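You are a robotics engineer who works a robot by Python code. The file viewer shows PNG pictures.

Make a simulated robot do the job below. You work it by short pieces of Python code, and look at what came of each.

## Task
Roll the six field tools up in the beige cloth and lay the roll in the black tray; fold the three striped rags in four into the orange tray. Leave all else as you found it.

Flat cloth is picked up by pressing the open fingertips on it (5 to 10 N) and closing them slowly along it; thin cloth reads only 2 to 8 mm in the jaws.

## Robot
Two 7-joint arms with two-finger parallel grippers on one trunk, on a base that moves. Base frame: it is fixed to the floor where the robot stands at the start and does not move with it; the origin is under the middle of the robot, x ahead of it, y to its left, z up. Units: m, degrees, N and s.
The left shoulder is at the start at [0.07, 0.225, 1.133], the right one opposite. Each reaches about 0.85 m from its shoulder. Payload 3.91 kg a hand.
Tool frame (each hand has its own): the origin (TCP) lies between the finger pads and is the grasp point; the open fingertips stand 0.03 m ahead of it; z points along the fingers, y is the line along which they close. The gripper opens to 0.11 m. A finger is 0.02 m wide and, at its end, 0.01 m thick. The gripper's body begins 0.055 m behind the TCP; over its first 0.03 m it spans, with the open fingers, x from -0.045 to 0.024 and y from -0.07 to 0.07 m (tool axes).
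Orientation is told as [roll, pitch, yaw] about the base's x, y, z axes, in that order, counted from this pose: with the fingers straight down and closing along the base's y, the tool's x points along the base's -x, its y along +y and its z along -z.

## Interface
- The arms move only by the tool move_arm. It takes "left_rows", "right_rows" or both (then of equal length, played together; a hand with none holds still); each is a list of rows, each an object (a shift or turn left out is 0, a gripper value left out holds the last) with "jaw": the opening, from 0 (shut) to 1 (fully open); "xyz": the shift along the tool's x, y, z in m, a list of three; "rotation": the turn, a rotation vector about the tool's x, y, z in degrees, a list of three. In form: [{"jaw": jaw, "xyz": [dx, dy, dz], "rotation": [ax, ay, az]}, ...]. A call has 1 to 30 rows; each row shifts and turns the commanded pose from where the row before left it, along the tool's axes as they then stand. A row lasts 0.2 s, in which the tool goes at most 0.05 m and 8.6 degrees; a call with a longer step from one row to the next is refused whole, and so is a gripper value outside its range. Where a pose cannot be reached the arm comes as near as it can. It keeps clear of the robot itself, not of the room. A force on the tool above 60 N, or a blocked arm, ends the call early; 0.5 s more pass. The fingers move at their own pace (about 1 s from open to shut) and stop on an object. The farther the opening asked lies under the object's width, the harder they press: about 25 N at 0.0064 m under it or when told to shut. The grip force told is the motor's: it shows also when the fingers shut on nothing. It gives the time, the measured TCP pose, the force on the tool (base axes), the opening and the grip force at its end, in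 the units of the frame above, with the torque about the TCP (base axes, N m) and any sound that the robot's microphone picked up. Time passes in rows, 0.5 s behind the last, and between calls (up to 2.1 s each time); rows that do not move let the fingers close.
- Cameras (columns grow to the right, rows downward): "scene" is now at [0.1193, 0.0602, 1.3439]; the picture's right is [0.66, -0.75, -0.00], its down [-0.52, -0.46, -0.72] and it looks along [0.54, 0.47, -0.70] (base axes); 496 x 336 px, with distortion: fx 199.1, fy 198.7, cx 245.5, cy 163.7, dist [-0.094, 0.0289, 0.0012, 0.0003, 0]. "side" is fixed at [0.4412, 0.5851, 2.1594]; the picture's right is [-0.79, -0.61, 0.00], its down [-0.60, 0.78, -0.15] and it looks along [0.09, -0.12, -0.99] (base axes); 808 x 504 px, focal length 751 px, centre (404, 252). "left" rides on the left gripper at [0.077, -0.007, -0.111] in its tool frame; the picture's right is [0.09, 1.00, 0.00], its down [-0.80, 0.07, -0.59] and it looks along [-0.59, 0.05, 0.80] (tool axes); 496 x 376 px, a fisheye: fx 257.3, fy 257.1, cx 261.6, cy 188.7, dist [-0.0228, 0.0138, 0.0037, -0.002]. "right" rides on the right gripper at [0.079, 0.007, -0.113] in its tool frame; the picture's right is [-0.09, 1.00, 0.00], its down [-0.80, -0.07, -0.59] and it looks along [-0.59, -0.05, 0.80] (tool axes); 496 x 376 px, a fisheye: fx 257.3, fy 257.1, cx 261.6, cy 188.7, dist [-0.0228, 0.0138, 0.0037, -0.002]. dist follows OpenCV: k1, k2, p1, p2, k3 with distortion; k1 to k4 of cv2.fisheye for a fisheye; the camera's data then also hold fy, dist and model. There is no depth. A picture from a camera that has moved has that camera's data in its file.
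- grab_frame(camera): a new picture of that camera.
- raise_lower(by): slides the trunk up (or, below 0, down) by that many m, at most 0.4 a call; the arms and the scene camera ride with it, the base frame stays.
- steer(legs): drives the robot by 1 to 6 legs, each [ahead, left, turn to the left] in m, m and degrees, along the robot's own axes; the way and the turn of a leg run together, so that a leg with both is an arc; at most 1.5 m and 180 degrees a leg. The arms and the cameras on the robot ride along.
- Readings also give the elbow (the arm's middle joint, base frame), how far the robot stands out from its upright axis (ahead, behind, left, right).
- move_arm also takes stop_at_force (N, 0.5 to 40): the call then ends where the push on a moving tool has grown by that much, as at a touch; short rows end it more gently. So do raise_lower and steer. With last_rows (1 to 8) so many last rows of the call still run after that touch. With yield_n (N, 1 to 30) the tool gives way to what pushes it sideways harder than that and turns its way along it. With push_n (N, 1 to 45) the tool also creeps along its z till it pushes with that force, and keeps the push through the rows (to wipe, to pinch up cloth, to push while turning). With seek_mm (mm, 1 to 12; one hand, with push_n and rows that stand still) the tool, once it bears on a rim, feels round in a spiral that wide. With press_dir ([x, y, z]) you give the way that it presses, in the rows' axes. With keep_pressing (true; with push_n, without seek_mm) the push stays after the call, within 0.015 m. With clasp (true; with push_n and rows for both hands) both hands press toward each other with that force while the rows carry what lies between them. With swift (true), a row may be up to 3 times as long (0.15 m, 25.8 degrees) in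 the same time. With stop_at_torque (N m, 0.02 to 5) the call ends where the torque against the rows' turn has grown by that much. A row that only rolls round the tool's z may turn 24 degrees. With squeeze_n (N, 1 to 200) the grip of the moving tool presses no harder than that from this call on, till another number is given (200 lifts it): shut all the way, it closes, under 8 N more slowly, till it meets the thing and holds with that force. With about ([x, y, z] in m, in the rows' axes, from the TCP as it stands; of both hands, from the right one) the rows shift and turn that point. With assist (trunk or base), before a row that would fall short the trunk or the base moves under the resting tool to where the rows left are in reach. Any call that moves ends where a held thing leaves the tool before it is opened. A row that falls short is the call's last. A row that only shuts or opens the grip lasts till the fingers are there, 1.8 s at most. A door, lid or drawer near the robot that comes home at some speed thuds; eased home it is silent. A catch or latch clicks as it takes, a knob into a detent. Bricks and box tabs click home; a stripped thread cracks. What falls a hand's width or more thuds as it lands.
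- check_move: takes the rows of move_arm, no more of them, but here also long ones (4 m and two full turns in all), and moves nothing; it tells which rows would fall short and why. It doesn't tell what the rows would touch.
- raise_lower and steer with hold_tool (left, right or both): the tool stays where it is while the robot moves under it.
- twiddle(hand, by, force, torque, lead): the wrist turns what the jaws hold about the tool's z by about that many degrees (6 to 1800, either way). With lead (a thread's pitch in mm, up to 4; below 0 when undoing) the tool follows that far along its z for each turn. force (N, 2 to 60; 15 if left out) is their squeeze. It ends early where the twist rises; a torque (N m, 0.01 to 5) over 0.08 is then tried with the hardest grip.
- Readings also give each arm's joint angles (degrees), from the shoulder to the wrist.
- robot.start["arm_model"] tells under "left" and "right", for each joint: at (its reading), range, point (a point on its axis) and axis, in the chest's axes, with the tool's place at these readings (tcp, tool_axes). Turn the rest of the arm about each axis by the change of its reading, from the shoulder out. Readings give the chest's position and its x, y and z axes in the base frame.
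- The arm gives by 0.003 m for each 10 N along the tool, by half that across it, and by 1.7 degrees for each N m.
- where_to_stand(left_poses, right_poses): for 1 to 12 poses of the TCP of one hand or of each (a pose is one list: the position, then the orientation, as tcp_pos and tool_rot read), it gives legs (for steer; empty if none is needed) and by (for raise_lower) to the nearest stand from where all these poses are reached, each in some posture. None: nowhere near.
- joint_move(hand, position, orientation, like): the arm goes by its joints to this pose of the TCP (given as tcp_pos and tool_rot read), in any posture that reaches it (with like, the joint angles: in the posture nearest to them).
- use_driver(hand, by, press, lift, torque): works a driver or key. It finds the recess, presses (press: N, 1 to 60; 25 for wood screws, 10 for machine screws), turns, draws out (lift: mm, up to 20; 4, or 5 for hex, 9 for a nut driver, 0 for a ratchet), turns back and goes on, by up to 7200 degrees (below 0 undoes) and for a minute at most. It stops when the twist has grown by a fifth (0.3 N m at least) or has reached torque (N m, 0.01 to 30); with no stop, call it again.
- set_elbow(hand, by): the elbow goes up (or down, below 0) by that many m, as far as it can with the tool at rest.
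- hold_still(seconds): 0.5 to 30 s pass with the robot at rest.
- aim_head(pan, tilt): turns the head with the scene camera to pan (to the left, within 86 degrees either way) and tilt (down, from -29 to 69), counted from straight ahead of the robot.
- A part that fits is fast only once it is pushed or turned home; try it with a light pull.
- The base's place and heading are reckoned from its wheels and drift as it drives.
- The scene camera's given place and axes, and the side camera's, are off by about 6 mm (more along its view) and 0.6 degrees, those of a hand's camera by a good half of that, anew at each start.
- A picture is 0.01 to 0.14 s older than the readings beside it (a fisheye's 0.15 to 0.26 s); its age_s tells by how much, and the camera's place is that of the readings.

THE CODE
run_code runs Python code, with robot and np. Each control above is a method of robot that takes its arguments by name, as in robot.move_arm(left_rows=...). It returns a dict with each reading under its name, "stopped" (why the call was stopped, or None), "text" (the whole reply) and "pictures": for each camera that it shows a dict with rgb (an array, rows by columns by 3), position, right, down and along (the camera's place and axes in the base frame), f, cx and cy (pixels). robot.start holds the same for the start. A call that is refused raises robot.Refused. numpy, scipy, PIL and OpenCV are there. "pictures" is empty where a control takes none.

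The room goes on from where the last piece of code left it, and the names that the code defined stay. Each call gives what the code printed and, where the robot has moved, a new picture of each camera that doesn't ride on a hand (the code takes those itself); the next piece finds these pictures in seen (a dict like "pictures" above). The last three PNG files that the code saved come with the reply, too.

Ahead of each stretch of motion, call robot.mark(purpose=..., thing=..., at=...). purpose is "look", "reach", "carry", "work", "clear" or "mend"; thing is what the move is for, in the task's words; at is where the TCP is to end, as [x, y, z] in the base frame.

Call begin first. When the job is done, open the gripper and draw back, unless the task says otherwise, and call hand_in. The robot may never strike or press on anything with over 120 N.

Request:
begin()

```text
The code runs in /workdir/runs/start0.
clock: 0.0
left_tcp_pos: [0.3781, 0.484, 1.0517]
left_tool_rot: [-0.1, 0.1, 0.1]
left_contact_force: [0.0, 0.0, 0.0]
left_wrist_torque: [0.0, 0.0, 0.0]
left_opening: 0.1101
left_grasp_force: 0.1
left_joint angles: [3.0, 134.9, -7.5, 103.4, -74.0, 42.5, 105.4]
left_elbow: [0.079, 0.439, 1.344]
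right_tcp_pos: [0.4372, 0.0769, 1.0093]
right_tool_rot: [-0.1, 0.1, 0.0]
right_contact_force: [0.0, 0.0, 0.0]
right_wrist_torque: [0.0, 0.0, 0.0]
right_opening: 0.1101
right_grasp_force: 0.0
right_joint angles: [149.1, -10.4, -132.5, 94.1, -27.8, 54.0, -156.8]
right_elbow: [0.232, -0.156, 1.377]
trunk travel left (down, up): [-0.628, 0.312]
robot x, y, heading: [-0.0048, -0.0044, -0.2]
stands out: [0.49, 0.26, 0.55, 0.29]
chest position: [0.0037, 0.0027, 1.1328]
chest axes: [[1.0, 0.0, -0.0032], [0.0, 1.0, -0.0024], [0.0032, 0.0024, 1.0]]
head pan, tilt: [41.2, 43.8]
at 0 s; pictures: scene, side
```

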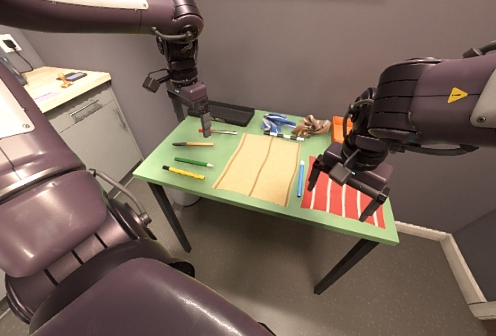

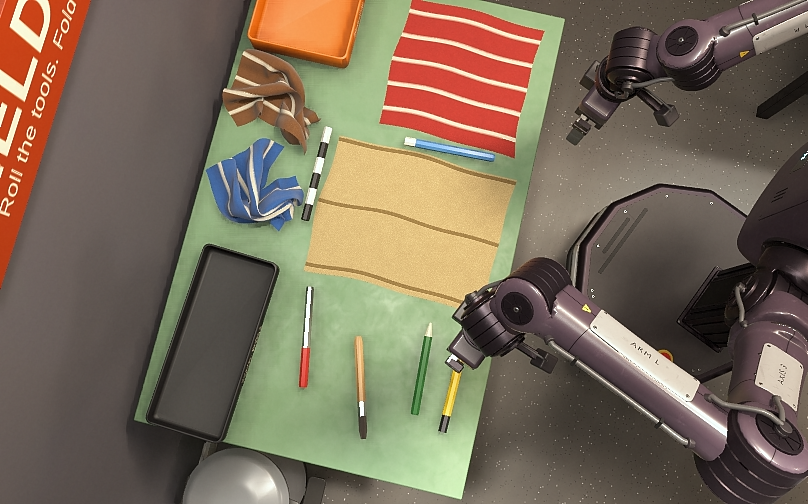

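```python
import cv2, numpy as np
from PIL import Image
print(robot.start.keys())
for k,v in robot.start.items():
    if k not in ('pictures','text'): print(k, v)
P=robot.start['pictures']
for c in P:
    print(c,{k:v for k,v in P[c].items() if k!='rgb'})
Image.fromarray(P['side']['rgb']).resize((1616,1008),Image.LANCZOS).save('side0.png')
Image.fromarray(P['scene']['rgb']).resize((1488,1008),Image.LANCZOS).save('scene0.png')
```

```text
dict_keys(['stopped', 'text', 'clock', 'left_tcp_pos', 'left_tool_rot', 'left_contact_force', 'left_wrist_torque', 'left_opening', 'left_grasp_force', 'left_joint angles', 'left_elbow', 'right_tcp_pos', 'right_tool_rot', 'right_contact_force', 'right_wrist_torque', 'right_opening', 'right_grasp_force', 'right_joint angles', 'right_elbow', 'trunk travel left (down, up)', 'robot x, y, heading', 'stands out', 'chest position', 'chest axes', 'head pan, tilt', 'pictures', 'arm_model'])
stopped None
clock 0.0
left_tcp_pos [0.3781, 0.484, 1.0517]
left_tool_rot [-0.1, 0.1, 0.1]
left_contact_force [0.0, 0.0, 0.0]
left_wrist_torque [0.0, 0.0, 0.0]
left_opening 0.1101
left_grasp_force 0.1
left_joint angles [3.0, 134.9, -7.5, 103.4, -74.0, 42.5, 105.4]
left_elbow [0.079, 0.439, 1.344]
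right_tcp_pos [0.4372, 0.0769, 1.0093]
right_tool_rot [-0.1, 0.1, 0.0]
right_contact_force [0.0, 0.0, 0.0]
right_wrist_torque [0.0, 0.0, 0.0]
right_opening 0.1101
right_grasp_force 0.0
right_joint angles [149.1, -10.4, -132.5, 94.1, -27.8, 54.0, -156.8]
right_elbow [0.232, -0.156, 1.377]
trunk travel left (down, up) [-0.628, 0.312]
robot x, y, heading [-0.0048, -0.0044, -0.2]
stands out [0.49, 0.26, 0.55, 0.29]
chest position [0.0037, 0.0027, 1.1328]
chest axes [[1.0, 0.0, -0.0032], [0.0, 1.0, -0.0024], [0.0032, 0.0024, 1.0]]
head pan, tilt [41.2, 43.8]
arm_model {'left': {'at': [3.0, 134.87, -7.49, 103.36, -74.0, 42.48, 105.4], 'range': [[-66.0, 170.0], [-23.0, 147.0], [-147.0, 147.0], [2.0, 144.0], [-84.0, 84.0], [-115.0, 115.0], [-172.0, 172.0]], 'point': [[0.0664, 0.1523, 0.0008], [0.0664, 0.2223, 0.0009], [0.0629, 0.2859, 0.0645], [0.0746, 0.4363, 0.212], [0.3569, 0.4294, 0.1689], [0.3706, 0.4784, 0.1138], [0.3708, 0.4786, 0.0588]], 'axis': [[0.0, -1.0, -0.0024], [0.9985, -0.0001, 0.0555], [0.0391, -0.707, -0.7061], [-0.0911, 0.7012, -0.7071], [-0.1918, -0.7091, -0.6785], [-0.9645, 0.2642, -0.0035], [-0.0045, -0.0033, 1.0]], 'slides': [False, False, False, False, False, False, False], 'tcp': [0.3714, 0.479, -0.0762], 'tool_axes': [[-1.0, -0.0014, -0.0045], [-0.0015, 1.0, 0.0033], [0.0045, 0.0033, -1.0]]}, 'right': {'at': [149.12, -10.41, -132.54, 94.06, -27.8, 53.96, -156.8], 'range': [[-66.0, 170.0], [-23.0, 147.0], [-147.0, 147.0], [2.0, 144.0], [-84.0, 84.0], [-115.0, 115.0], [-172.0, 172.0]], 'point': [[0.0664, -0.1577, 0.0], [0.0664, -0.2277, -0.0001], [0.1116, -0.2116, 0.076], [0.2273, -0.1596, 0.2446], [0.3739, 0.0477, 0.1136], [0.4299, 0.0717, 0.0698], [0.4301, 0.0718, 0.0148]], 'axis': [[0.0, -1.0, -0.0024], [0.8599, 0.0012, -0.5105], [0.5021, 0.1786, 0.8462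], [-0.6959, 0.6644, 0.2726], [0.5371, 0.2296, 0.8117], [-0.3932, 0.9194, 0.0002], [0.0048, 0.0022, -1.0]], 'slides': [False, False, False, False, False, False, False], 'tcp': [0.4308, 0.0721, -0.1202], 'tool_axes': [[-1.0, 0.0008, -0.0048], [0.0008, 1.0, 0.0023], [0.0048, 0.0022, -1.0]]}}
scene {'position': array([0.1193, 0.0602, 1.3439]), 'right': array([ 6.591e-01, -7.521e-01, -3.000e-04]), 'down': array([-0.5232, -0.4582, -0.7185]), 'along': array([ 0.5403,  0.4737, -0.6955]), 'f': 199.1, 'cx': 245.5, 'cy': 163.7, 'fy': 198.7, 'dist': array([-0.094 ,  0.0289,  0.0012,  0.0003,  0.    ]), 'model': 'radial', 'age_s': 0.086}
right {'position': array([0.359 , 0.0838, 1.1222]), 'right': array([ 0.0884,  0.996 , -0.0031]), 'down': array([ 0.8015, -0.0692,  0.5939]), 'along': array([ 0.5913, -0.055 , -0.8046]), 'f': 257.3, 'cx': 261.6, 'cy': 188.7, 'fy': 257.1, 'dist': array([-0.0228,  0.0138,  0.0037, -0.002 ]), 'model': 'fisheye', 'age_s': 0.24}
left {'position': array([0.3013, 0.4779, 1.1634]), 'right': array([-0.0899,  0.996 , -0.0019]), 'down': array([0.8015, 0.0735, 0.5934]), 'along': array([ 0.5912,  0.0518, -0.8048]), 'f': 257.3, 'cx': 261.6, 'cy': 188.7, 'fy': 257.1, 'dist': array([-0.0228,  0.0138,  0.0037, -0.002 ]), 'model': 'fisheye', 'age_s': 0.173}
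side {'position': array([0.4412, 0.5851, 2.1594]), 'right': array([-0.7915, -0.6111,  0.    ]), 'down': array([-0.6044,  0.7828, -0.1477]), 'along': array([ 0.0903, -0.1169, -0.989 ]), 'f': 750.6, 'cx': 404.0, 'cy': 252.0, 'age_s': 0.091}
at 0 s; pictures: side0.png, scene0.png
```

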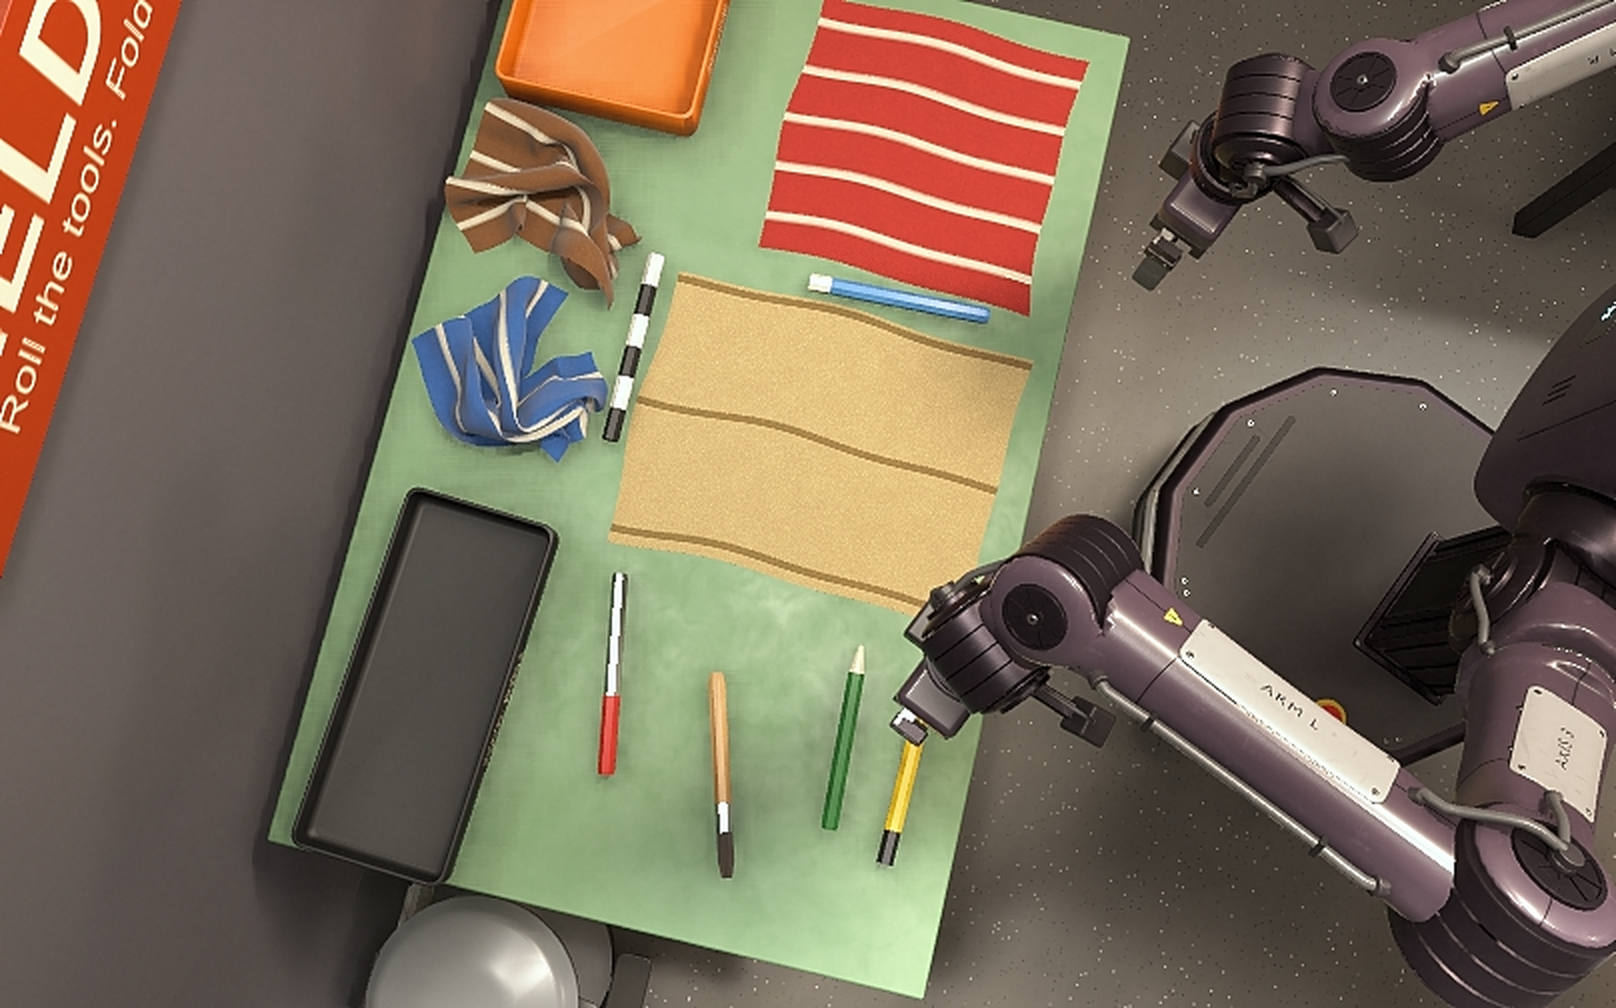

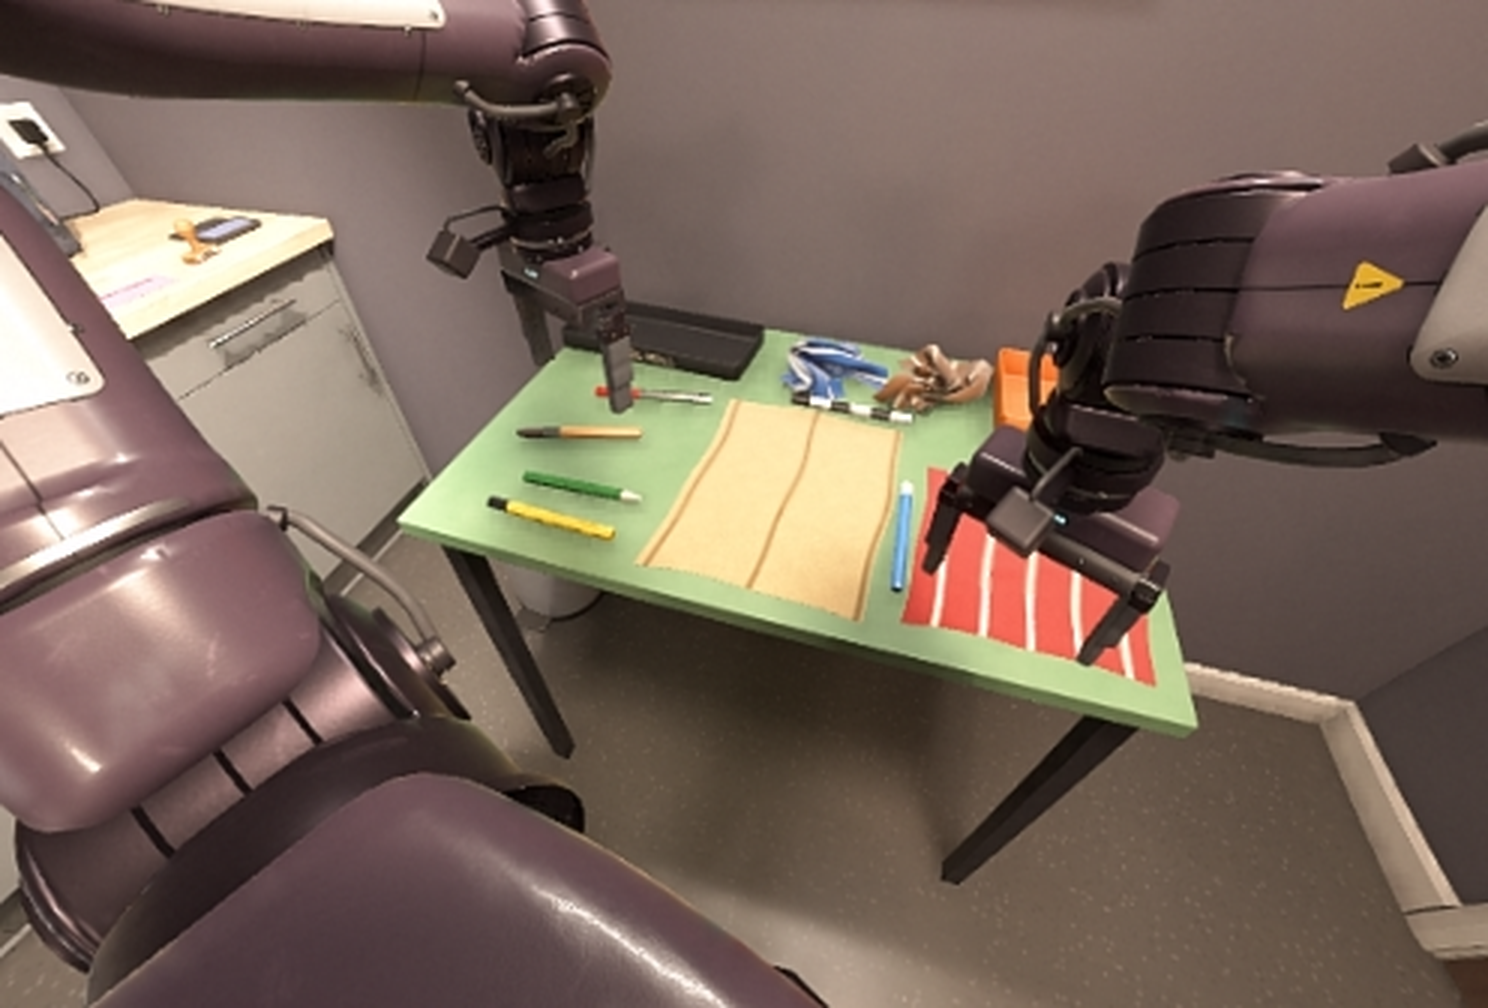

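```python
def ray(cam,u,v):
    K=np.array([[cam['f'],0,cam['cx']],[0,cam.get('fy',cam['f']),cam['cy']],[0,0,1.]])
    p=np.array([[[u,v]]],float)
    m=cam.get('model')
    if m=='fisheye':
        q=cv2.fisheye.undistortPoints(p,K,np.array(cam['dist'],float).reshape(4,1))[0,0]
    elif m=='radial':
        q=cv2.undistortPointsIter(p,K,np.array(cam['dist'],float),None,None,(cv2.TERM_CRITERIA_COUNT|cv2.TERM_CRITERIA_EPS,100,1e-9))[0,0]
    else:
        q=np.array([(u-cam['cx'])/cam['f'],(v-cam['cy'])/cam['f']])
    d=q[0]*np.array(cam['right'])+q[1]*np.array(cam['down'])+np.array(cam['along'])
    return np.array(cam['position'],float),d/np.linalg.norm(d)
def onz(cam,u,v,z):
    o,d=ray(cam,u,v); return o+d*(z-o[2])/d[2]
def tri(*obs):
    A=np.zeros((3,3));b=np.zeros(3);R=[]
    for cam,u,v in obs:
        o,d=ray(cam,u,v);M=np.eye(3)-np.outer(d,d);A+=M;b+=M@o;R.append((o,M))
    x=np.linalg.solve(A,b)
    return x,[float(np.linalg.norm(M@(x-o))) for o,M in R]
def proj(cam,X):
    X=np.atleast_2d(np.array(X,float))
    Rm=np.array([cam['right'],cam['down'],cam['along']],float)
    Y=(X-np.array(cam['position']))@Rm.T
    K=np.array([[cam['f'],0,cam['cx']],[0,cam.get('fy',cam['f']),cam['cy']],[0,0,1.]])
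    m=cam.get('model')
    if m=='fisheye':
        r=np.hypot(Y[:,0],Y[:,1]); th=np.arctan2(r,Y[:,2]); k=cam['dist']
        td=th*(1+k[0]*th**2+k[1]*th**4+k[2]*th**6+k[3]*th**8)
        s=td/np.maximum(r,1e-9)
        return np.stack([K[0,0]*Y[:,0]*s+K[0,2],K[1,1]*Y[:,1]*s+K[1,2]],1)
    x=Y[:,0]/Y[:,2];y=Y[:,1]/Y[:,2]
    if m=='radial':
        k1,k2,p1,p2,k3=cam['dist'];r2=x*x+y*y;f=1+k1*r2+k2*r2**2+k3*r2**3
        x,y=x*f+2*p1*x*y+p2*(r2+2*x*x),y*f+p1*(r2+2*y*y)+2*p2*x*y
    return np.stack([K[0,0]*x+K[0,2],K[1,1]*y+K[1,2]],1)
S=P['side'];C=P['scene']
def s2(u,v): return (S,(u+.5)/2-.5,(v+.5)/2-.5)
def c3(u,v): return (C,(u+.5)/3-.5,(v+.5)/3-.5)
for n,a,b in [('table NL',(923,997),(399,520)),('table NR',(1130,38),(1197,722)),('beige FR',(679,274),(902,432)),('beige FL',(610,541),(731,400)),('beige NR',(1032,362),(861,621)),('red NL',(1030,316),(902,622)),('red FL',(759,246),(929,467)),('red NR',(1089,62),(1155,685))]:
    print(n,tri(s2(*a),c3(*b)))
Image.fromarray(P['left']['rgb']).resize((992,752),Image.LANCZOS).save('l0.png')
Image.fromarray(P['right']['rgb']).resize((992,752),Image.LANCZOS).save('r0.png')
```

```text
table NL (array([0.21836581, 0.70757488, 0.81191749]), [0.00429290743443465, 0.004292907434434739])
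table NR (array([ 0.59749115, -0.12171162,  0.79811376]), [0.001770198002590787, 0.0017701980025907067])
beige FR (array([0.79219907, 0.32834284, 0.80580517]), [0.0018042468698688191, 0.0018042468698687886])
beige FL (array([0.68382398, 0.56407721, 0.80970965]), [0.003274047305027349, 0.0032740473050273953])
beige NR (array([0.48025041, 0.19554657, 0.8028384 ]), [0.00382635804280403, 0.0038263580428040582])
red NL (array([0.50808429, 0.16126534, 0.80251253]), [0.003670726772801282, 0.0036707267728013165])
red FL (array([0.7499491 , 0.26133137, 0.80494735]), [0.0019621668073958303, 0.0019621668073959157])
red NR (array([ 0.61425593, -0.07817016,  0.79646662]), [0.0023070894772283337, 0.002307089477228446])
at 0 s; pictures: l0.png, r0.png
```

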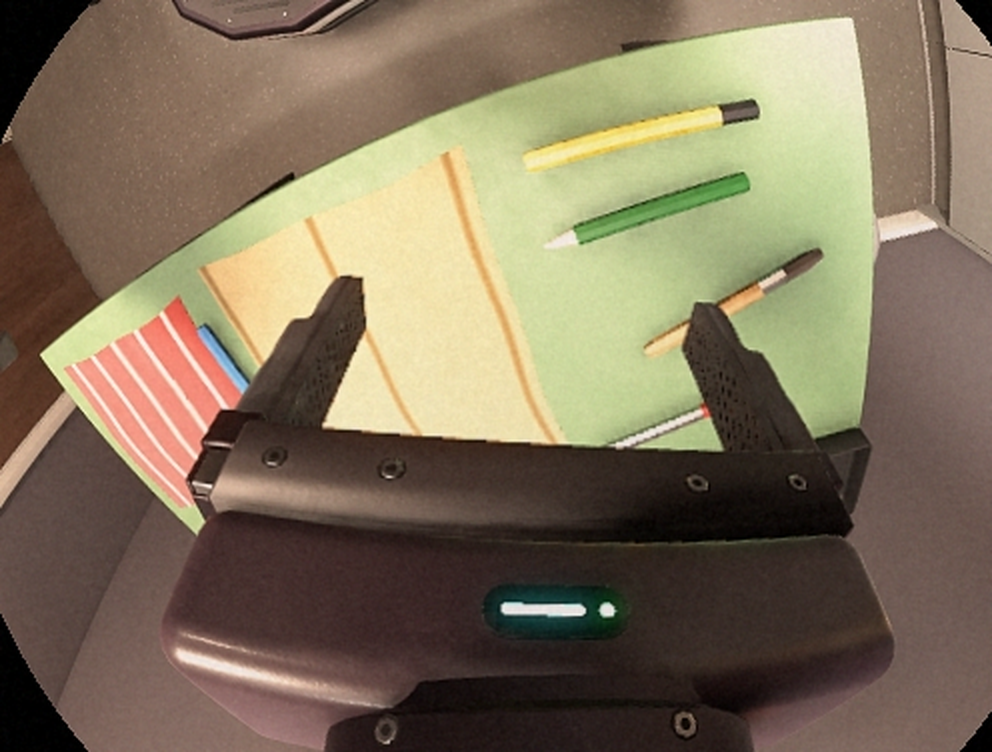

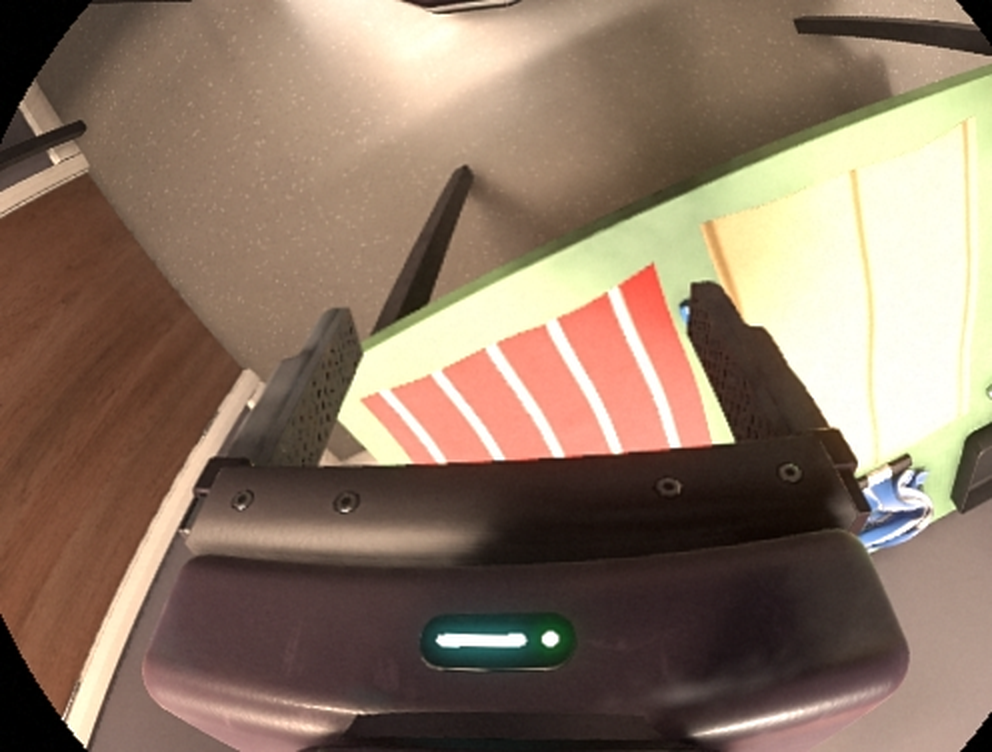

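```python
TH=np.radians(24.6); EF=np.array([np.cos(TH),np.sin(TH),0]); EL=np.array([-np.sin(TH),np.cos(TH),0]); EZ=np.array([0,0,1.])
def B(f,l,z): return f*EF+l*EL+z*EZ
def T(p): p=np.array(p,float); return np.array([p@EF,p@EL,p[2]])
np.set_printoptions(precision=4,suppress=True,linewidth=160)
ZT=0.803
def ortho(cam,f0,f1,l0,l1,z=ZT,res=0.001,grid=0.05,name=None):
    fs=np.arange(f1,f0,-res); ls=np.arange(l1,l0,-res)
    Lg,Fg=np.meshgrid(ls,fs)
    X=Fg[...,None]*EF+Lg[...,None]*EL+z*EZ
    uv=proj(cam,X.reshape(-1,3)).reshape(len(fs),len(ls),2).astype(np.float32)
    im=cv2.remap(np.ascontiguousarray(cam['rgb']),uv[...,0],uv[...,1],cv2.INTER_CUBIC)
    if grid:
        ov=im.copy()
        for f in np.arange(np.ceil(f0/grid)*grid,f1,grid):
            y=int(round((f1-f)/res)); cv2.line(ov,(0,y),(im.shape[1],y),(255,255,255),1)
        for l in np.arange(np.ceil(l0/grid)*grid,l1,grid):
            x=int(round((l1-l)/res)); cv2.line(ov,(x,0),(x,im.shape[0]),(255,255,255),1)
        im=cv2.addWeighted(im,0.75,ov,0.25,0)
        for f in np.arange(np.ceil(f0/grid)*grid,f1,grid):
            y=int(round((f1-f)/res)); cv2.putText(im,'%.2f'%f,(2,y-2),0,0.42,(0,255,255),1,cv2.LINE_AA)
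        for l in np.arange(np.ceil(l0/grid)*grid,l1,grid):
            x=int(round((l1-l)/res)); cv2.putText(im,'%.2f'%l,(x+2,12),0,0.42,(0,255,255),1,cv2.LINE_AA)
    if name: Image.fromarray(im).save(name)
    return im
ortho(S,0.42,1.15,-0.42,0.62,res=0.0007,name='o_side.png');
ortho(C,0.42,1.15,-0.42,0.62,res=0.0007,name='o_scene.png');
for n,uv,z in [('chest front',(1478,470),1.1),('base front',(1135,525),0.25),('base front',(1135,525),0.1),('column',(1360,640),0.25),('column',(1437,535),0.25),('column top',(1500,530),0.8),('column top',(1460,680),0.8)]:
    print(n,z,onz(*s2(*uv),z))
```

```text
chest front 1.1 [0.1738 0.1472 1.1   ]
base front 0.25 [0.2676 0.1244 0.25  ]
base front 0.1 [0.254  0.0882 0.1   ]
column 0.25 [-0.0446  0.0693  0.25  ]
column 0.25 [-0.0465 -0.1017  0.25  ]
column top 0.8 [0.0511 0.0571 0.8   ]
column top 0.8 [0.0037 0.1925 0.8   ]
at 0 s; pictures: o_side.png, o_scene.png
```

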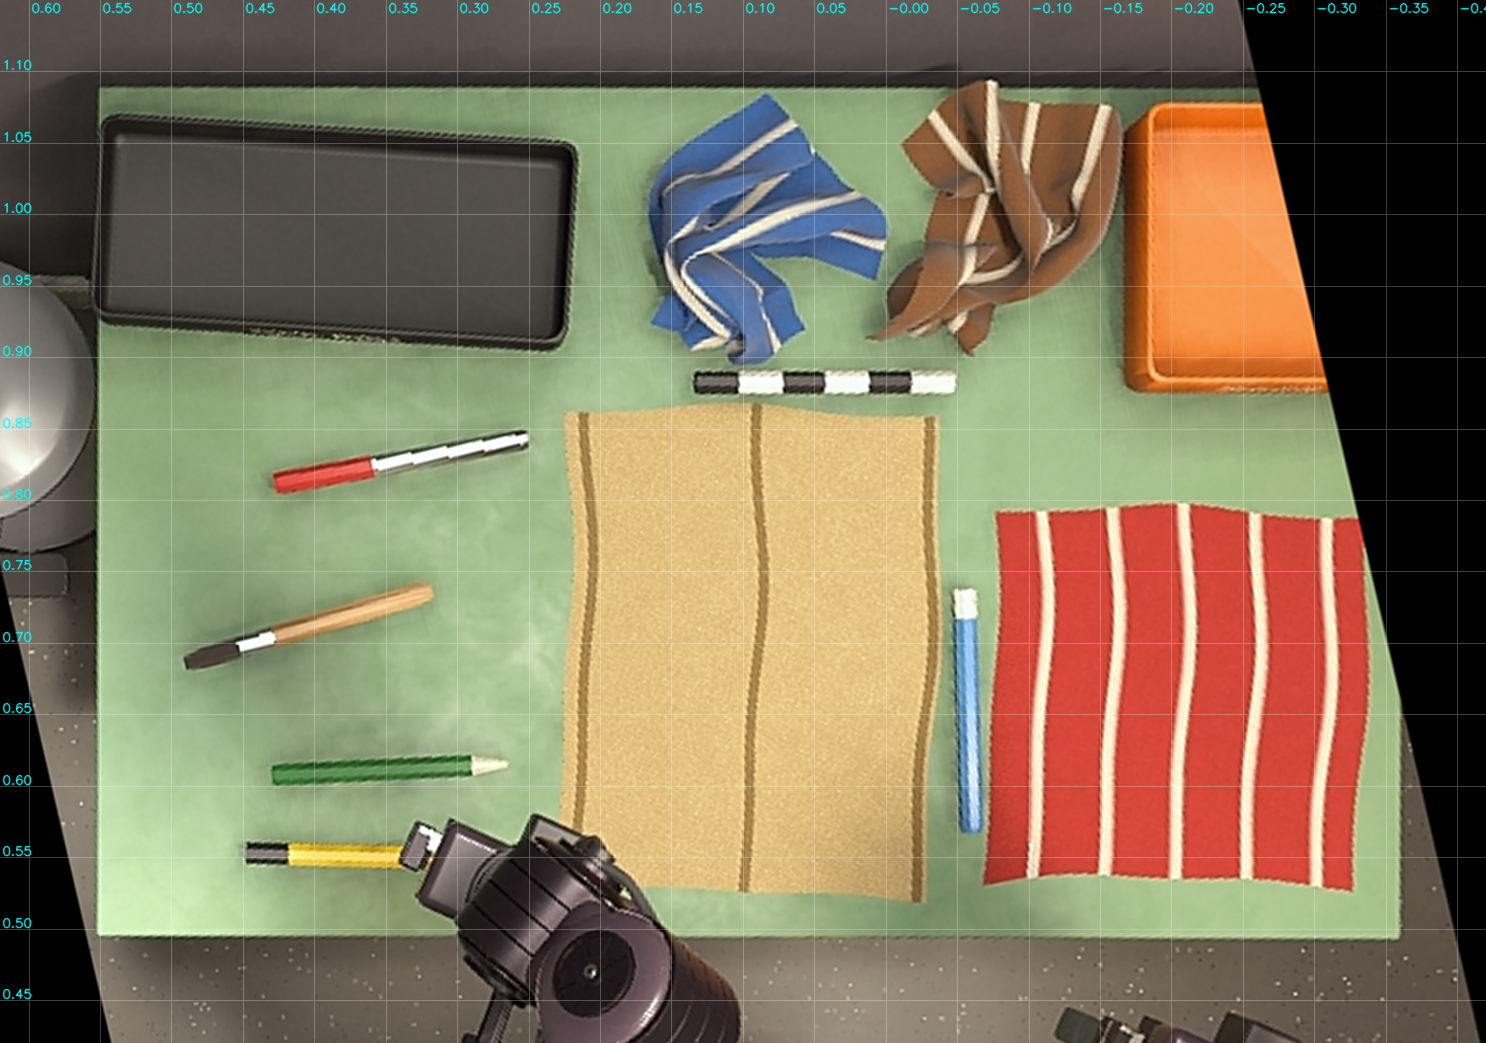

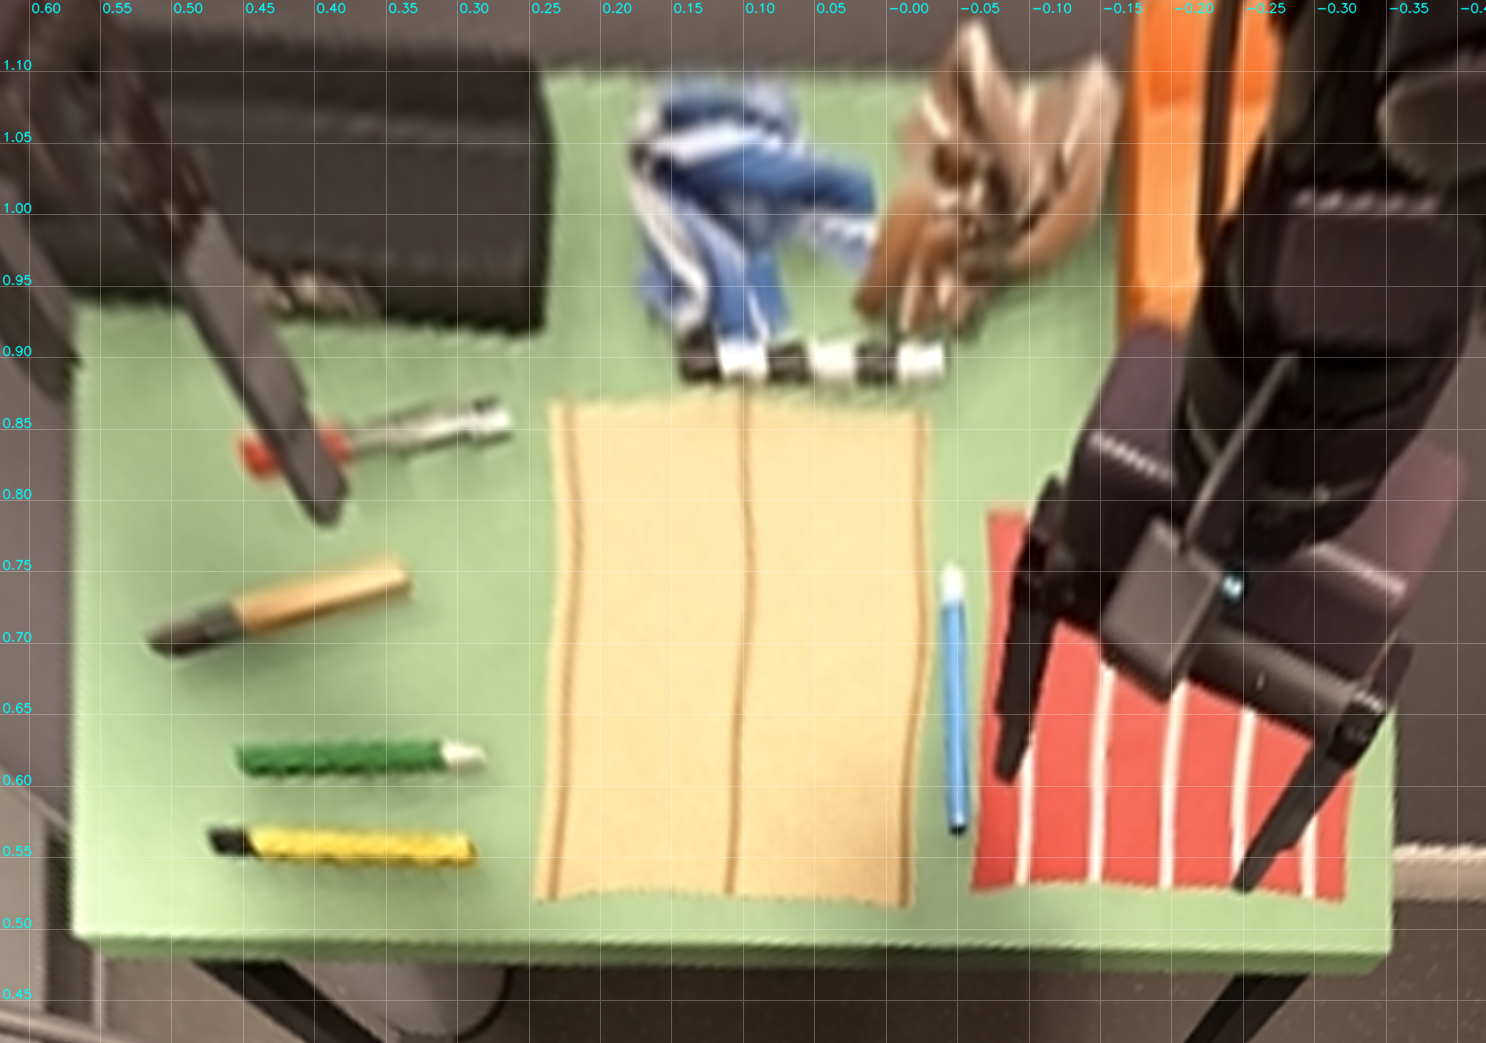

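```python
ortho(P['left'],0.42,0.95,-0.42,0.62,res=0.0007,name='o_l.png');
ortho(P['right'],0.42,0.95,-0.42,0.62,res=0.0007,name='o_r.png');
ortho(S,0.85,1.12,-0.22,0.22,res=0.0003,name='o_rags.png');
```

```text
at 0 s; pictures: o_l.png, o_r.png, o_rags.png
```

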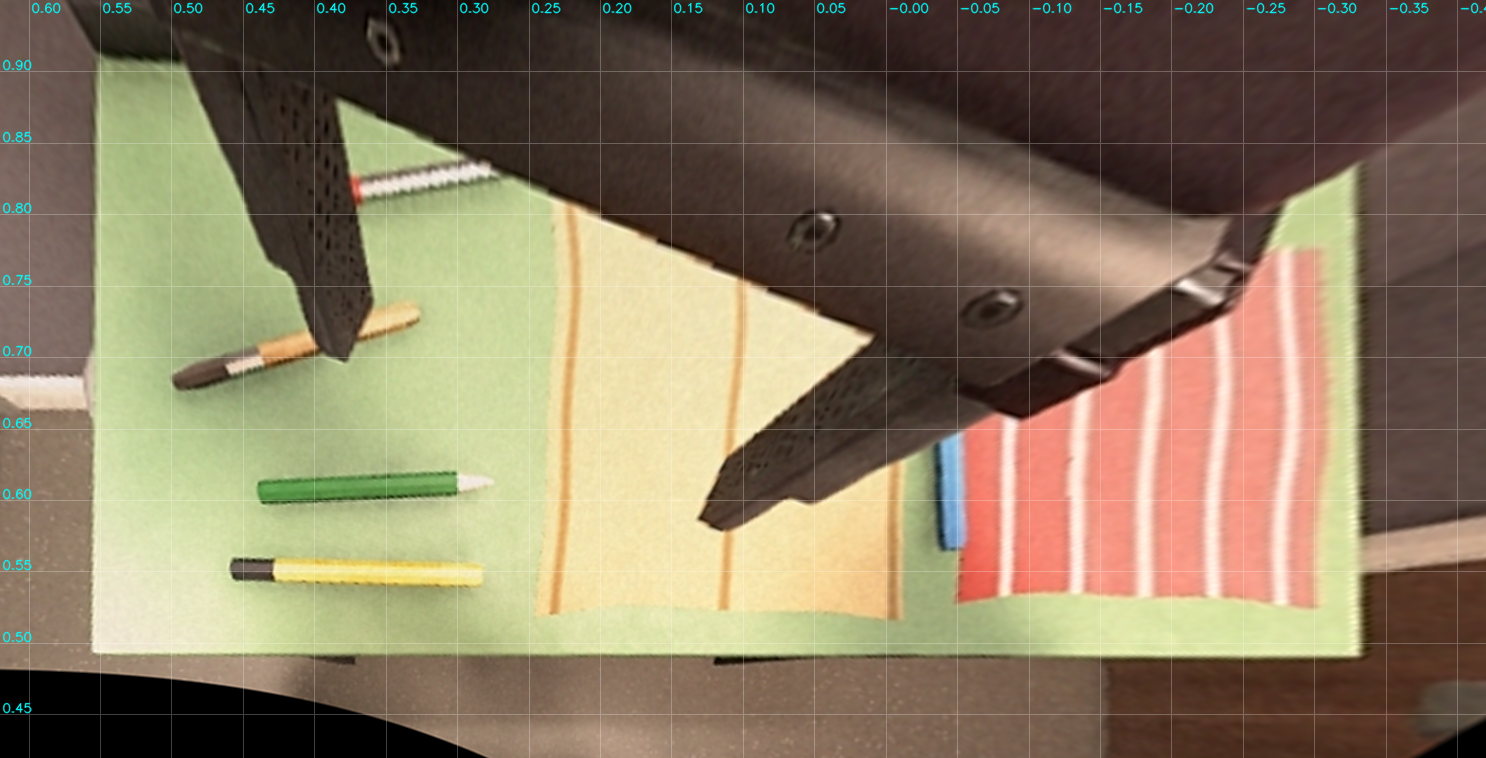

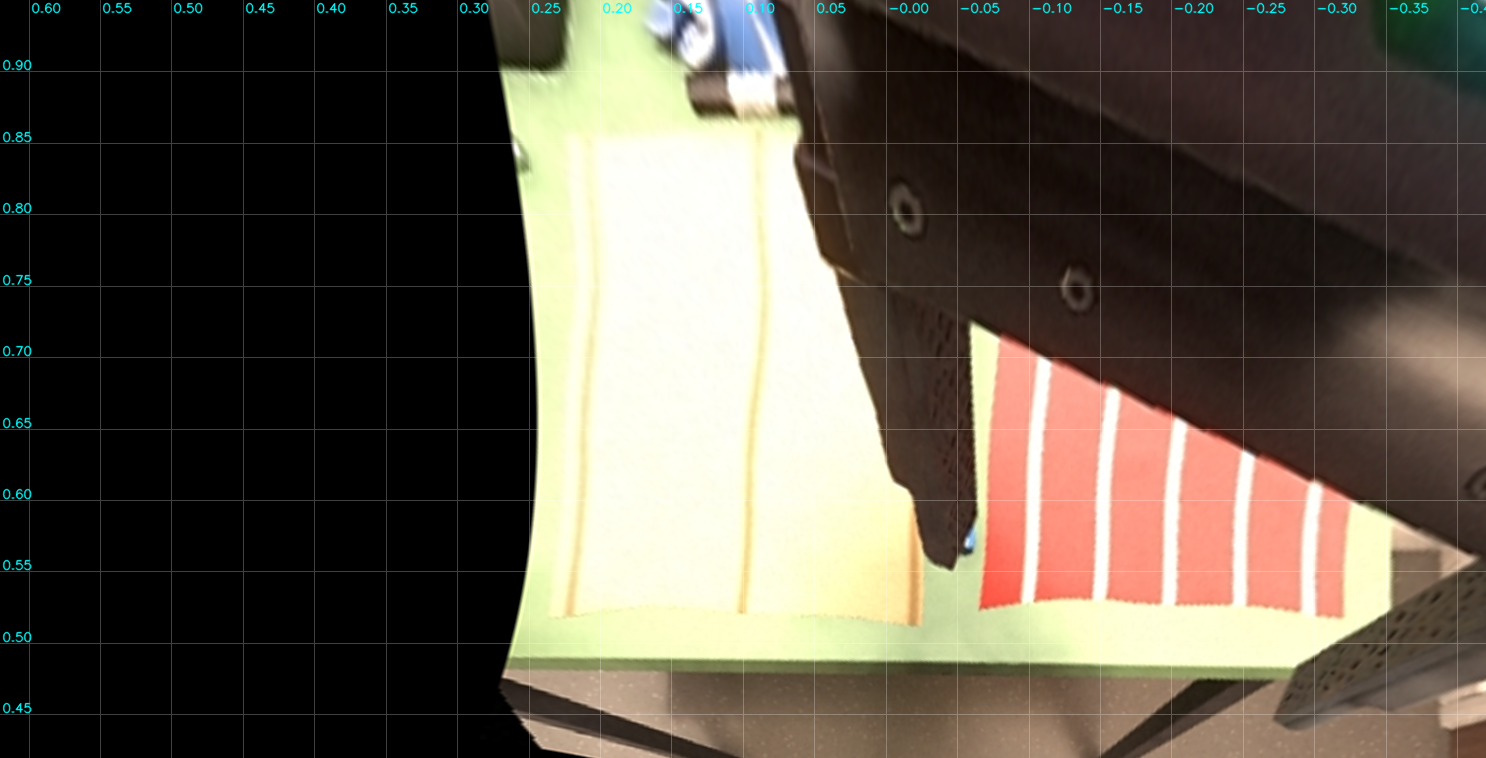

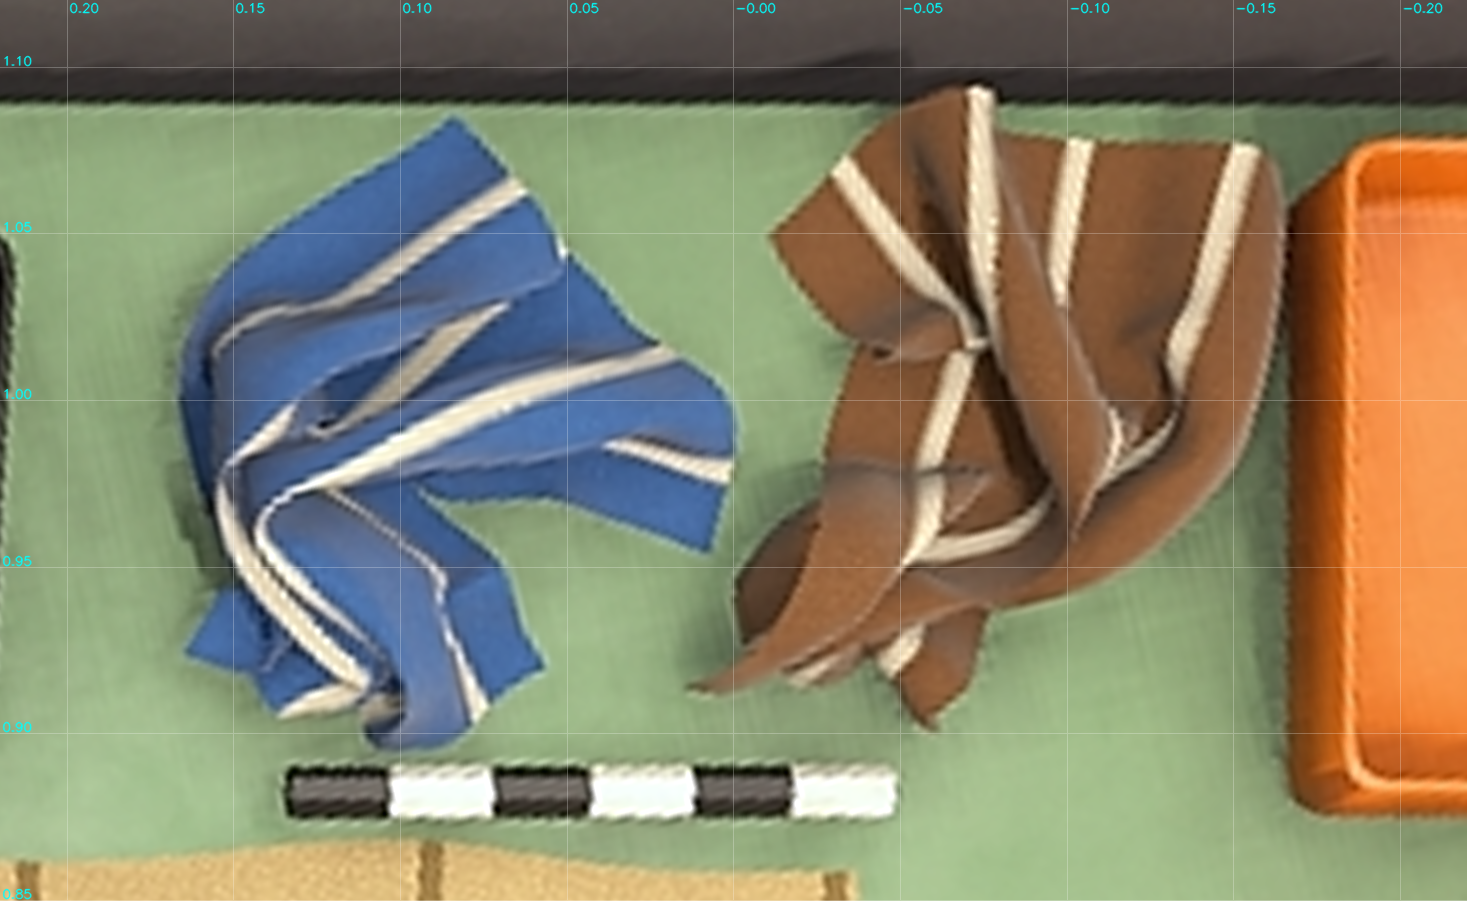

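```python
from scipy.spatial.transform import Rotation as Rot
from scipy.optimize import least_squares
def opx(cam,x,y,f1,l1=0.62,res=0.0007,z=0.803): return proj(cam,B(f1-y*res,l1-x*res,z))[0]
obs={'side':dict(tNL=(97,935),tNR=(1400,938),bNR=(925,902),bM=(744,892),rNL=(984,884),rNR=(1353,891),s1=(1034,878),s2=(1104,874),s3=(1176,879),s4=(1247,880),s5=(1316,886),bFL=(565,412),bFR=(938,417),rFL=(996,512)),
'scene':dict(tNL=(73,935),tNR=(1392,950),bNL=(535,899),bNR=(913,908),bM=(729,896),rNL=(972,890),rNR=(1344,902),s1=(1024,885),s2=(1095,882),s3=(1166,888),s4=(1237,889),s5=(1308,897),bFL=(549,402),bFR=(929,411),rFL=(987,512)),
'left':dict(tNL=(92,653),tNR=(1362,657),bNL=(537,614),bNR=(902,620),bM=(724,610),rNL=(956,603),rNR=(1318,608),s1=(1006,596),s2=(1077,593),s3=(1143,597),s4=(1213,597),s5=(1280,604)),
'right':dict(bNL=(552,617),bNR=(922,626),bM=(742,613),rNL=(980,610),rNR=(1343,618),s1=(1029,603),s2=(1100,600),s3=(1169,605),s4=(1239,606),s5=(1308,614),bFL=(565,135))}
PX={c:{k:opx(P[c],*v,1.15 if c in('side','scene') else 0.95) for k,v in o.items()} for c,o in obs.items()}
names=sorted({k for o in obs.values() for k in o})
def adj(cam,d):
    # d: shift and turn in the camera's own axes
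    Rm=np.array([cam['right'],cam['down'],cam['along']],float).T
    R2=Rm@Rot.from_rotvec(d[3:]).as_matrix()
    c=dict(cam); c['position']=np.array(cam['position'])+Rm@d[:3]; c['right'],c['down'],c['along']=R2.T
    return c
cams=['side','scene','left','right']
sig={'side':[.004,.004,.008]+[.007]*3,'scene':[.004,.004,.008]+[.007]*3,'left':[.0022,.0022,.004]+[.004]*3,'right':[.0022,.0022,.004]+[.004]*3}
x0=np.concatenate([np.zeros(24),[0.803]]+[onz(P['scene'],*PX['scene'][n],0.803)[:2] for n in names])
def res(x):
    r=[]
    for i,c in enumerate(cams):
        d=x[6*i:6*i+6]; r+=list(d/np.array(sig[c])); cc=adj(P[c],d)
        for n,uv in PX[c].items():
            j=names.index(n); z=x[24]+(0 if n[0]=='t' else 0.002)
            r+=list((proj(cc,[x[25+2*j],x[26+2*j],z])[0]-uv)/0.5)
    return np.array(r)
sol=least_squares(res,x0); x=sol.x
print('z',x[24],'+-',np.sqrt(np.linalg.inv(sol.jac.T@sol.jac)[24,24]),'rms',np.sqrt(np.mean(sol.fun**2)))
CAL={c:x[6*i:6*i+6].copy() for i,c in enumerate(cams)}
for c in cams: print(c,CAL[c][:3],np.degrees(CAL[c][3:]))
for j,n in enumerate(names): print(n,T([x[25+2*j],x[26+2*j],0])[:2])

AM=robot.start['arm_model']
def fk(hand,q,full=False):
    m=AM[hand]; R=np.eye(3); t=np.zeros(3); pts=[]; axs=[]
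    for i in range(7):
        a=np.array(m['axis'][i]); a=a/np.linalg.norm(a); p=np.array(m['point'][i])
        pts.append(R@p+t); axs.append(R@a)
        Ri=Rot.from_rotvec(a*np.radians(q[i]-m['at'][i])).as_matrix()
        t=t+R@(p-Ri@p); R=R@Ri
    pos=R@np.array(m['tcp'])+t; Rt=R@np.array(m['tool_axes']).T
    return (pos,Rt,np.array(pts),np.array(axs)) if full else (pos,Rt)
print(fk('left',[0,0,0,0,0,0,0],True))
```

```text
z 0.7925981195733781 +- 0.003456763624885091 rms 0.39355883035732525
side [-0.0007  0.002  -0.007 ] [-0.2006  0.0369  0.1989]
scene [0.003  0.0026 0.0076] [-0.4249  0.0425 -0.238 ]
left [-0.0013  0.0009 -0.0034] [-0.0458 -0.2133  0.1199]
right [ 0.0014 -0.001   0.001 ] [ 0.0175 -0.0315 -0.2445]
bFL [0.8622 0.2305]
bFR [ 0.8577 -0.0334]
bM [0.5227 0.1049]
bNL [0.5199 0.2403]
bNR [ 0.5147 -0.0234]
rFL [ 0.7903 -0.0741]
rNL [ 0.5268 -0.0646]
rNR [ 0.5217 -0.3252]
s1 [ 0.5315 -0.1   ]
s2 [ 0.5339 -0.1504]
s3 [ 0.5304 -0.2001]
s4 [ 0.5299 -0.2503]
s5 [ 0.5248 -0.2995]
tNL [0.4931 0.563 ]
tNR [ 0.4878 -0.3597]
(array([ 0.0691,  0.2244, -0.8491]), array([[-1.    , -0.0002,  0.0031],
       [-0.0001,  1.    ,  0.0023],
       [-0.0031,  0.0024, -1.    ]]), array([[ 0.0664,  0.1523,  0.0008],
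       [ 0.0664,  0.2223,  0.0009],
       [ 0.0667,  0.2226, -0.0891],
       [ 0.0874,  0.223 , -0.2991],
       [ 0.0683,  0.2238, -0.5841],
       [ 0.0685,  0.224 , -0.6591],
       [ 0.0687,  0.2241, -0.7141]]), array([[ 0.    , -1.    , -0.0024],
       [ 1.    ,  0.    ,  0.0032],
       [-0.0032, -0.0024,  1.    ],
       [ 0.0001, -1.    , -0.0024],
       [ 1.    ,  0.0001,  0.0032],
       [ 0.0001, -1.    , -0.0024],
       [-0.0031, -0.0023,  1.    ]]))
at 0 s; pictures: none, as the robot has not moved
```

```python
ZT=0.793
R0=np.diag([-1.,1,-1])
def Rrpy(r): return Rot.from_euler('xyz',r,degrees=True).as_matrix()@R0
def ik(hand,pos,R,q0,margin=3,iters=80):
    rg=np.array(AM[hand]['range']); lo=rg[:,0]+margin; hi=rg[:,1]-margin
    q=np.clip(np.array(q0,float),lo,hi)
    for it in range(iters):
        p,Rt,pts,axs=fk(hand,q,True)
        e=np.concatenate([pos-p,0.2*Rot.from_matrix(R@Rt.T).as_rotvec()])
        if np.linalg.norm(e)<3e-4: break
        J=np.concatenate([np.cross(axs,p-pts).T,0.2*axs.T])
        act=np.ones(7)
        for k in range(3):
            Ja=J*act
            dq=np.degrees(Ja.T@np.linalg.solve(Ja@Ja.T+2e-4*np.eye(6),e))
            bad=((q<=lo+1e-6)&(dq<0))|((q>=hi-1e-6)&(dq>0))
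            if not bad.any(): break
            act[bad]=0
        dq*=min(1,15/max(1e-9,np.abs(dq).max()))
        q=np.clip(q+dq,lo,hi)
    return q,np.linalg.norm(e)
def Rt_(yaw,lean_f=0,lean_l=0):
    # in a frame f,l,z: yaw about z, then fingers lean toward +f by lean_f and toward +l by lean_l
    return Rot.from_rotvec([np.radians(lean_l),-np.radians(lean_f),0]).as_matrix()@Rot.from_euler('z',yaw,degrees=True).as_matrix()@R0
seeds=[[30,20,0,80,0,-100,0],[10,90,-20,90,-70,0,60],[40,60,-40,70,-40,-60,0],[100,30,-110,80,-40,50,-100],[60,10,0,30,0,-90,0]]
for H in (1.05,1.133,1.22,1.30):
  for lean in (0,20):
    out=[]
    for y in (-0.1,0.0,0.1,0.225,0.35):
        ok=[]
        for xx in np.arange(0.2,0.9,0.04):
            if any(ik('left',np.array([xx,y,ZT+0.03-H]),Rt_(-90,lean),s,iters=40)[1]<1e-3 for s in seeds[:3]): ok.append(xx)
        out.append((y,round(min(ok),2),round(max(ok),2)) if ok else (y,None))
    print(H,lean,[tuple(float(a) for a in o) for o in out])
```

```text
1.05 0 [(-0.1, 0.2, 0.52), (0.0, 0.2, 0.68), (0.1, 0.28, 0.68), (0.225, 0.32, 0.72), (0.35, 0.28, 0.68)]
1.05 20 [(-0.1, 0.24, 0.64), (0.0, 0.24, 0.72), (0.1, 0.36, 0.76), (0.225, 0.4, 0.76), (0.35, 0.36, 0.76)]
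1.133 0 [(-0.1, 0.2, 0.52), (0.0, 0.2, 0.64), (0.1, 0.28, 0.68), (0.225, 0.32, 0.68), (0.35, 0.28, 0.68)]
1.133 20 [(-0.1, 0.28, 0.64), (0.0, 0.2, 0.72), (0.1, 0.32, 0.76), (0.225, 0.36, 0.76), (0.35, 0.32, 0.76)]
1.22 0 [(-0.1, 0.2, 0.52), (0.0, 0.2, 0.64), (0.1, 0.2, 0.68), (0.225, 0.2, 0.68), (0.35, 0.2, 0.68)]
1.22 20 [(-0.1, 0.2, 0.64), (0.0, 0.2, 0.68), (0.1, 0.2, 0.72), (0.225, 0.28, 0.72), (0.35, 0.2, 0.72)]
1.3 0 [(-0.1, 0.2, 0.52), (0.0, 0.2, 0.6), (0.1, 0.2, 0.64), (0.225, 0.2, 0.64), (0.35, 0.2, 0.64)]
1.3 20 [(-0.1, 0.2, 0.6), (0.0, 0.2, 0.64), (0.1, 0.2, 0.68), (0.225, 0.2, 0.72), (0.35, 0.2, 0.68)]
at 0 s; pictures: none, as the robot has not moved
```

```python
def cal(cam,name): return adj(cam,CAL[name])
Sc=cal(S,'side'); Cc=cal(C,'scene')
def draw(cam,pts,scale,im=None,col=(0,255,0),lab=None):
    if im is None: im=cv2.resize(np.ascontiguousarray(cam['rgb']),None,fx=scale,fy=scale,interpolation=cv2.INTER_CUBIC)
    uv=(proj(cam,pts)+.5)*scale-.5
    for i,(u,v) in enumerate(uv):
        if abs(u)<1e4 and abs(v)<1e4:
            cv2.circle(im,(int(u),int(v)),3,col,-1)
            if lab: cv2.putText(im,str(lab[i]),(int(u)+4,int(v)),0,0.4,col,1,cv2.LINE_AA)
    return im
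im=None
for xx,col in((0.0,(0,255,0)),(0.1,(255,255,0)),(0.18,(0,255,255))):
    zs=np.arange(0.2,1.3,0.1); im=draw(Sc,[[xx,0,z] for z in zs],3,im,col,['%.1f'%z for z in zs])
im=(255*(im/255.)**0.7).astype(np.uint8)
Image.fromarray(im[300:1400,1500:]).save('a.png')
im=None
for xx,col in((0.05,(0,255,0)),(0.12,(255,255,0)),(0.18,(0,255,255))):
    zs=np.arange(0.2,1.2,0.1); im=draw(Cc,[[xx,0,z] for z in zs],2,im,col,['%.1f'%z for z in zs])
Image.fromarray(im).save('b.png')
```

```text
at 0 s; pictures: a.png, b.png
```

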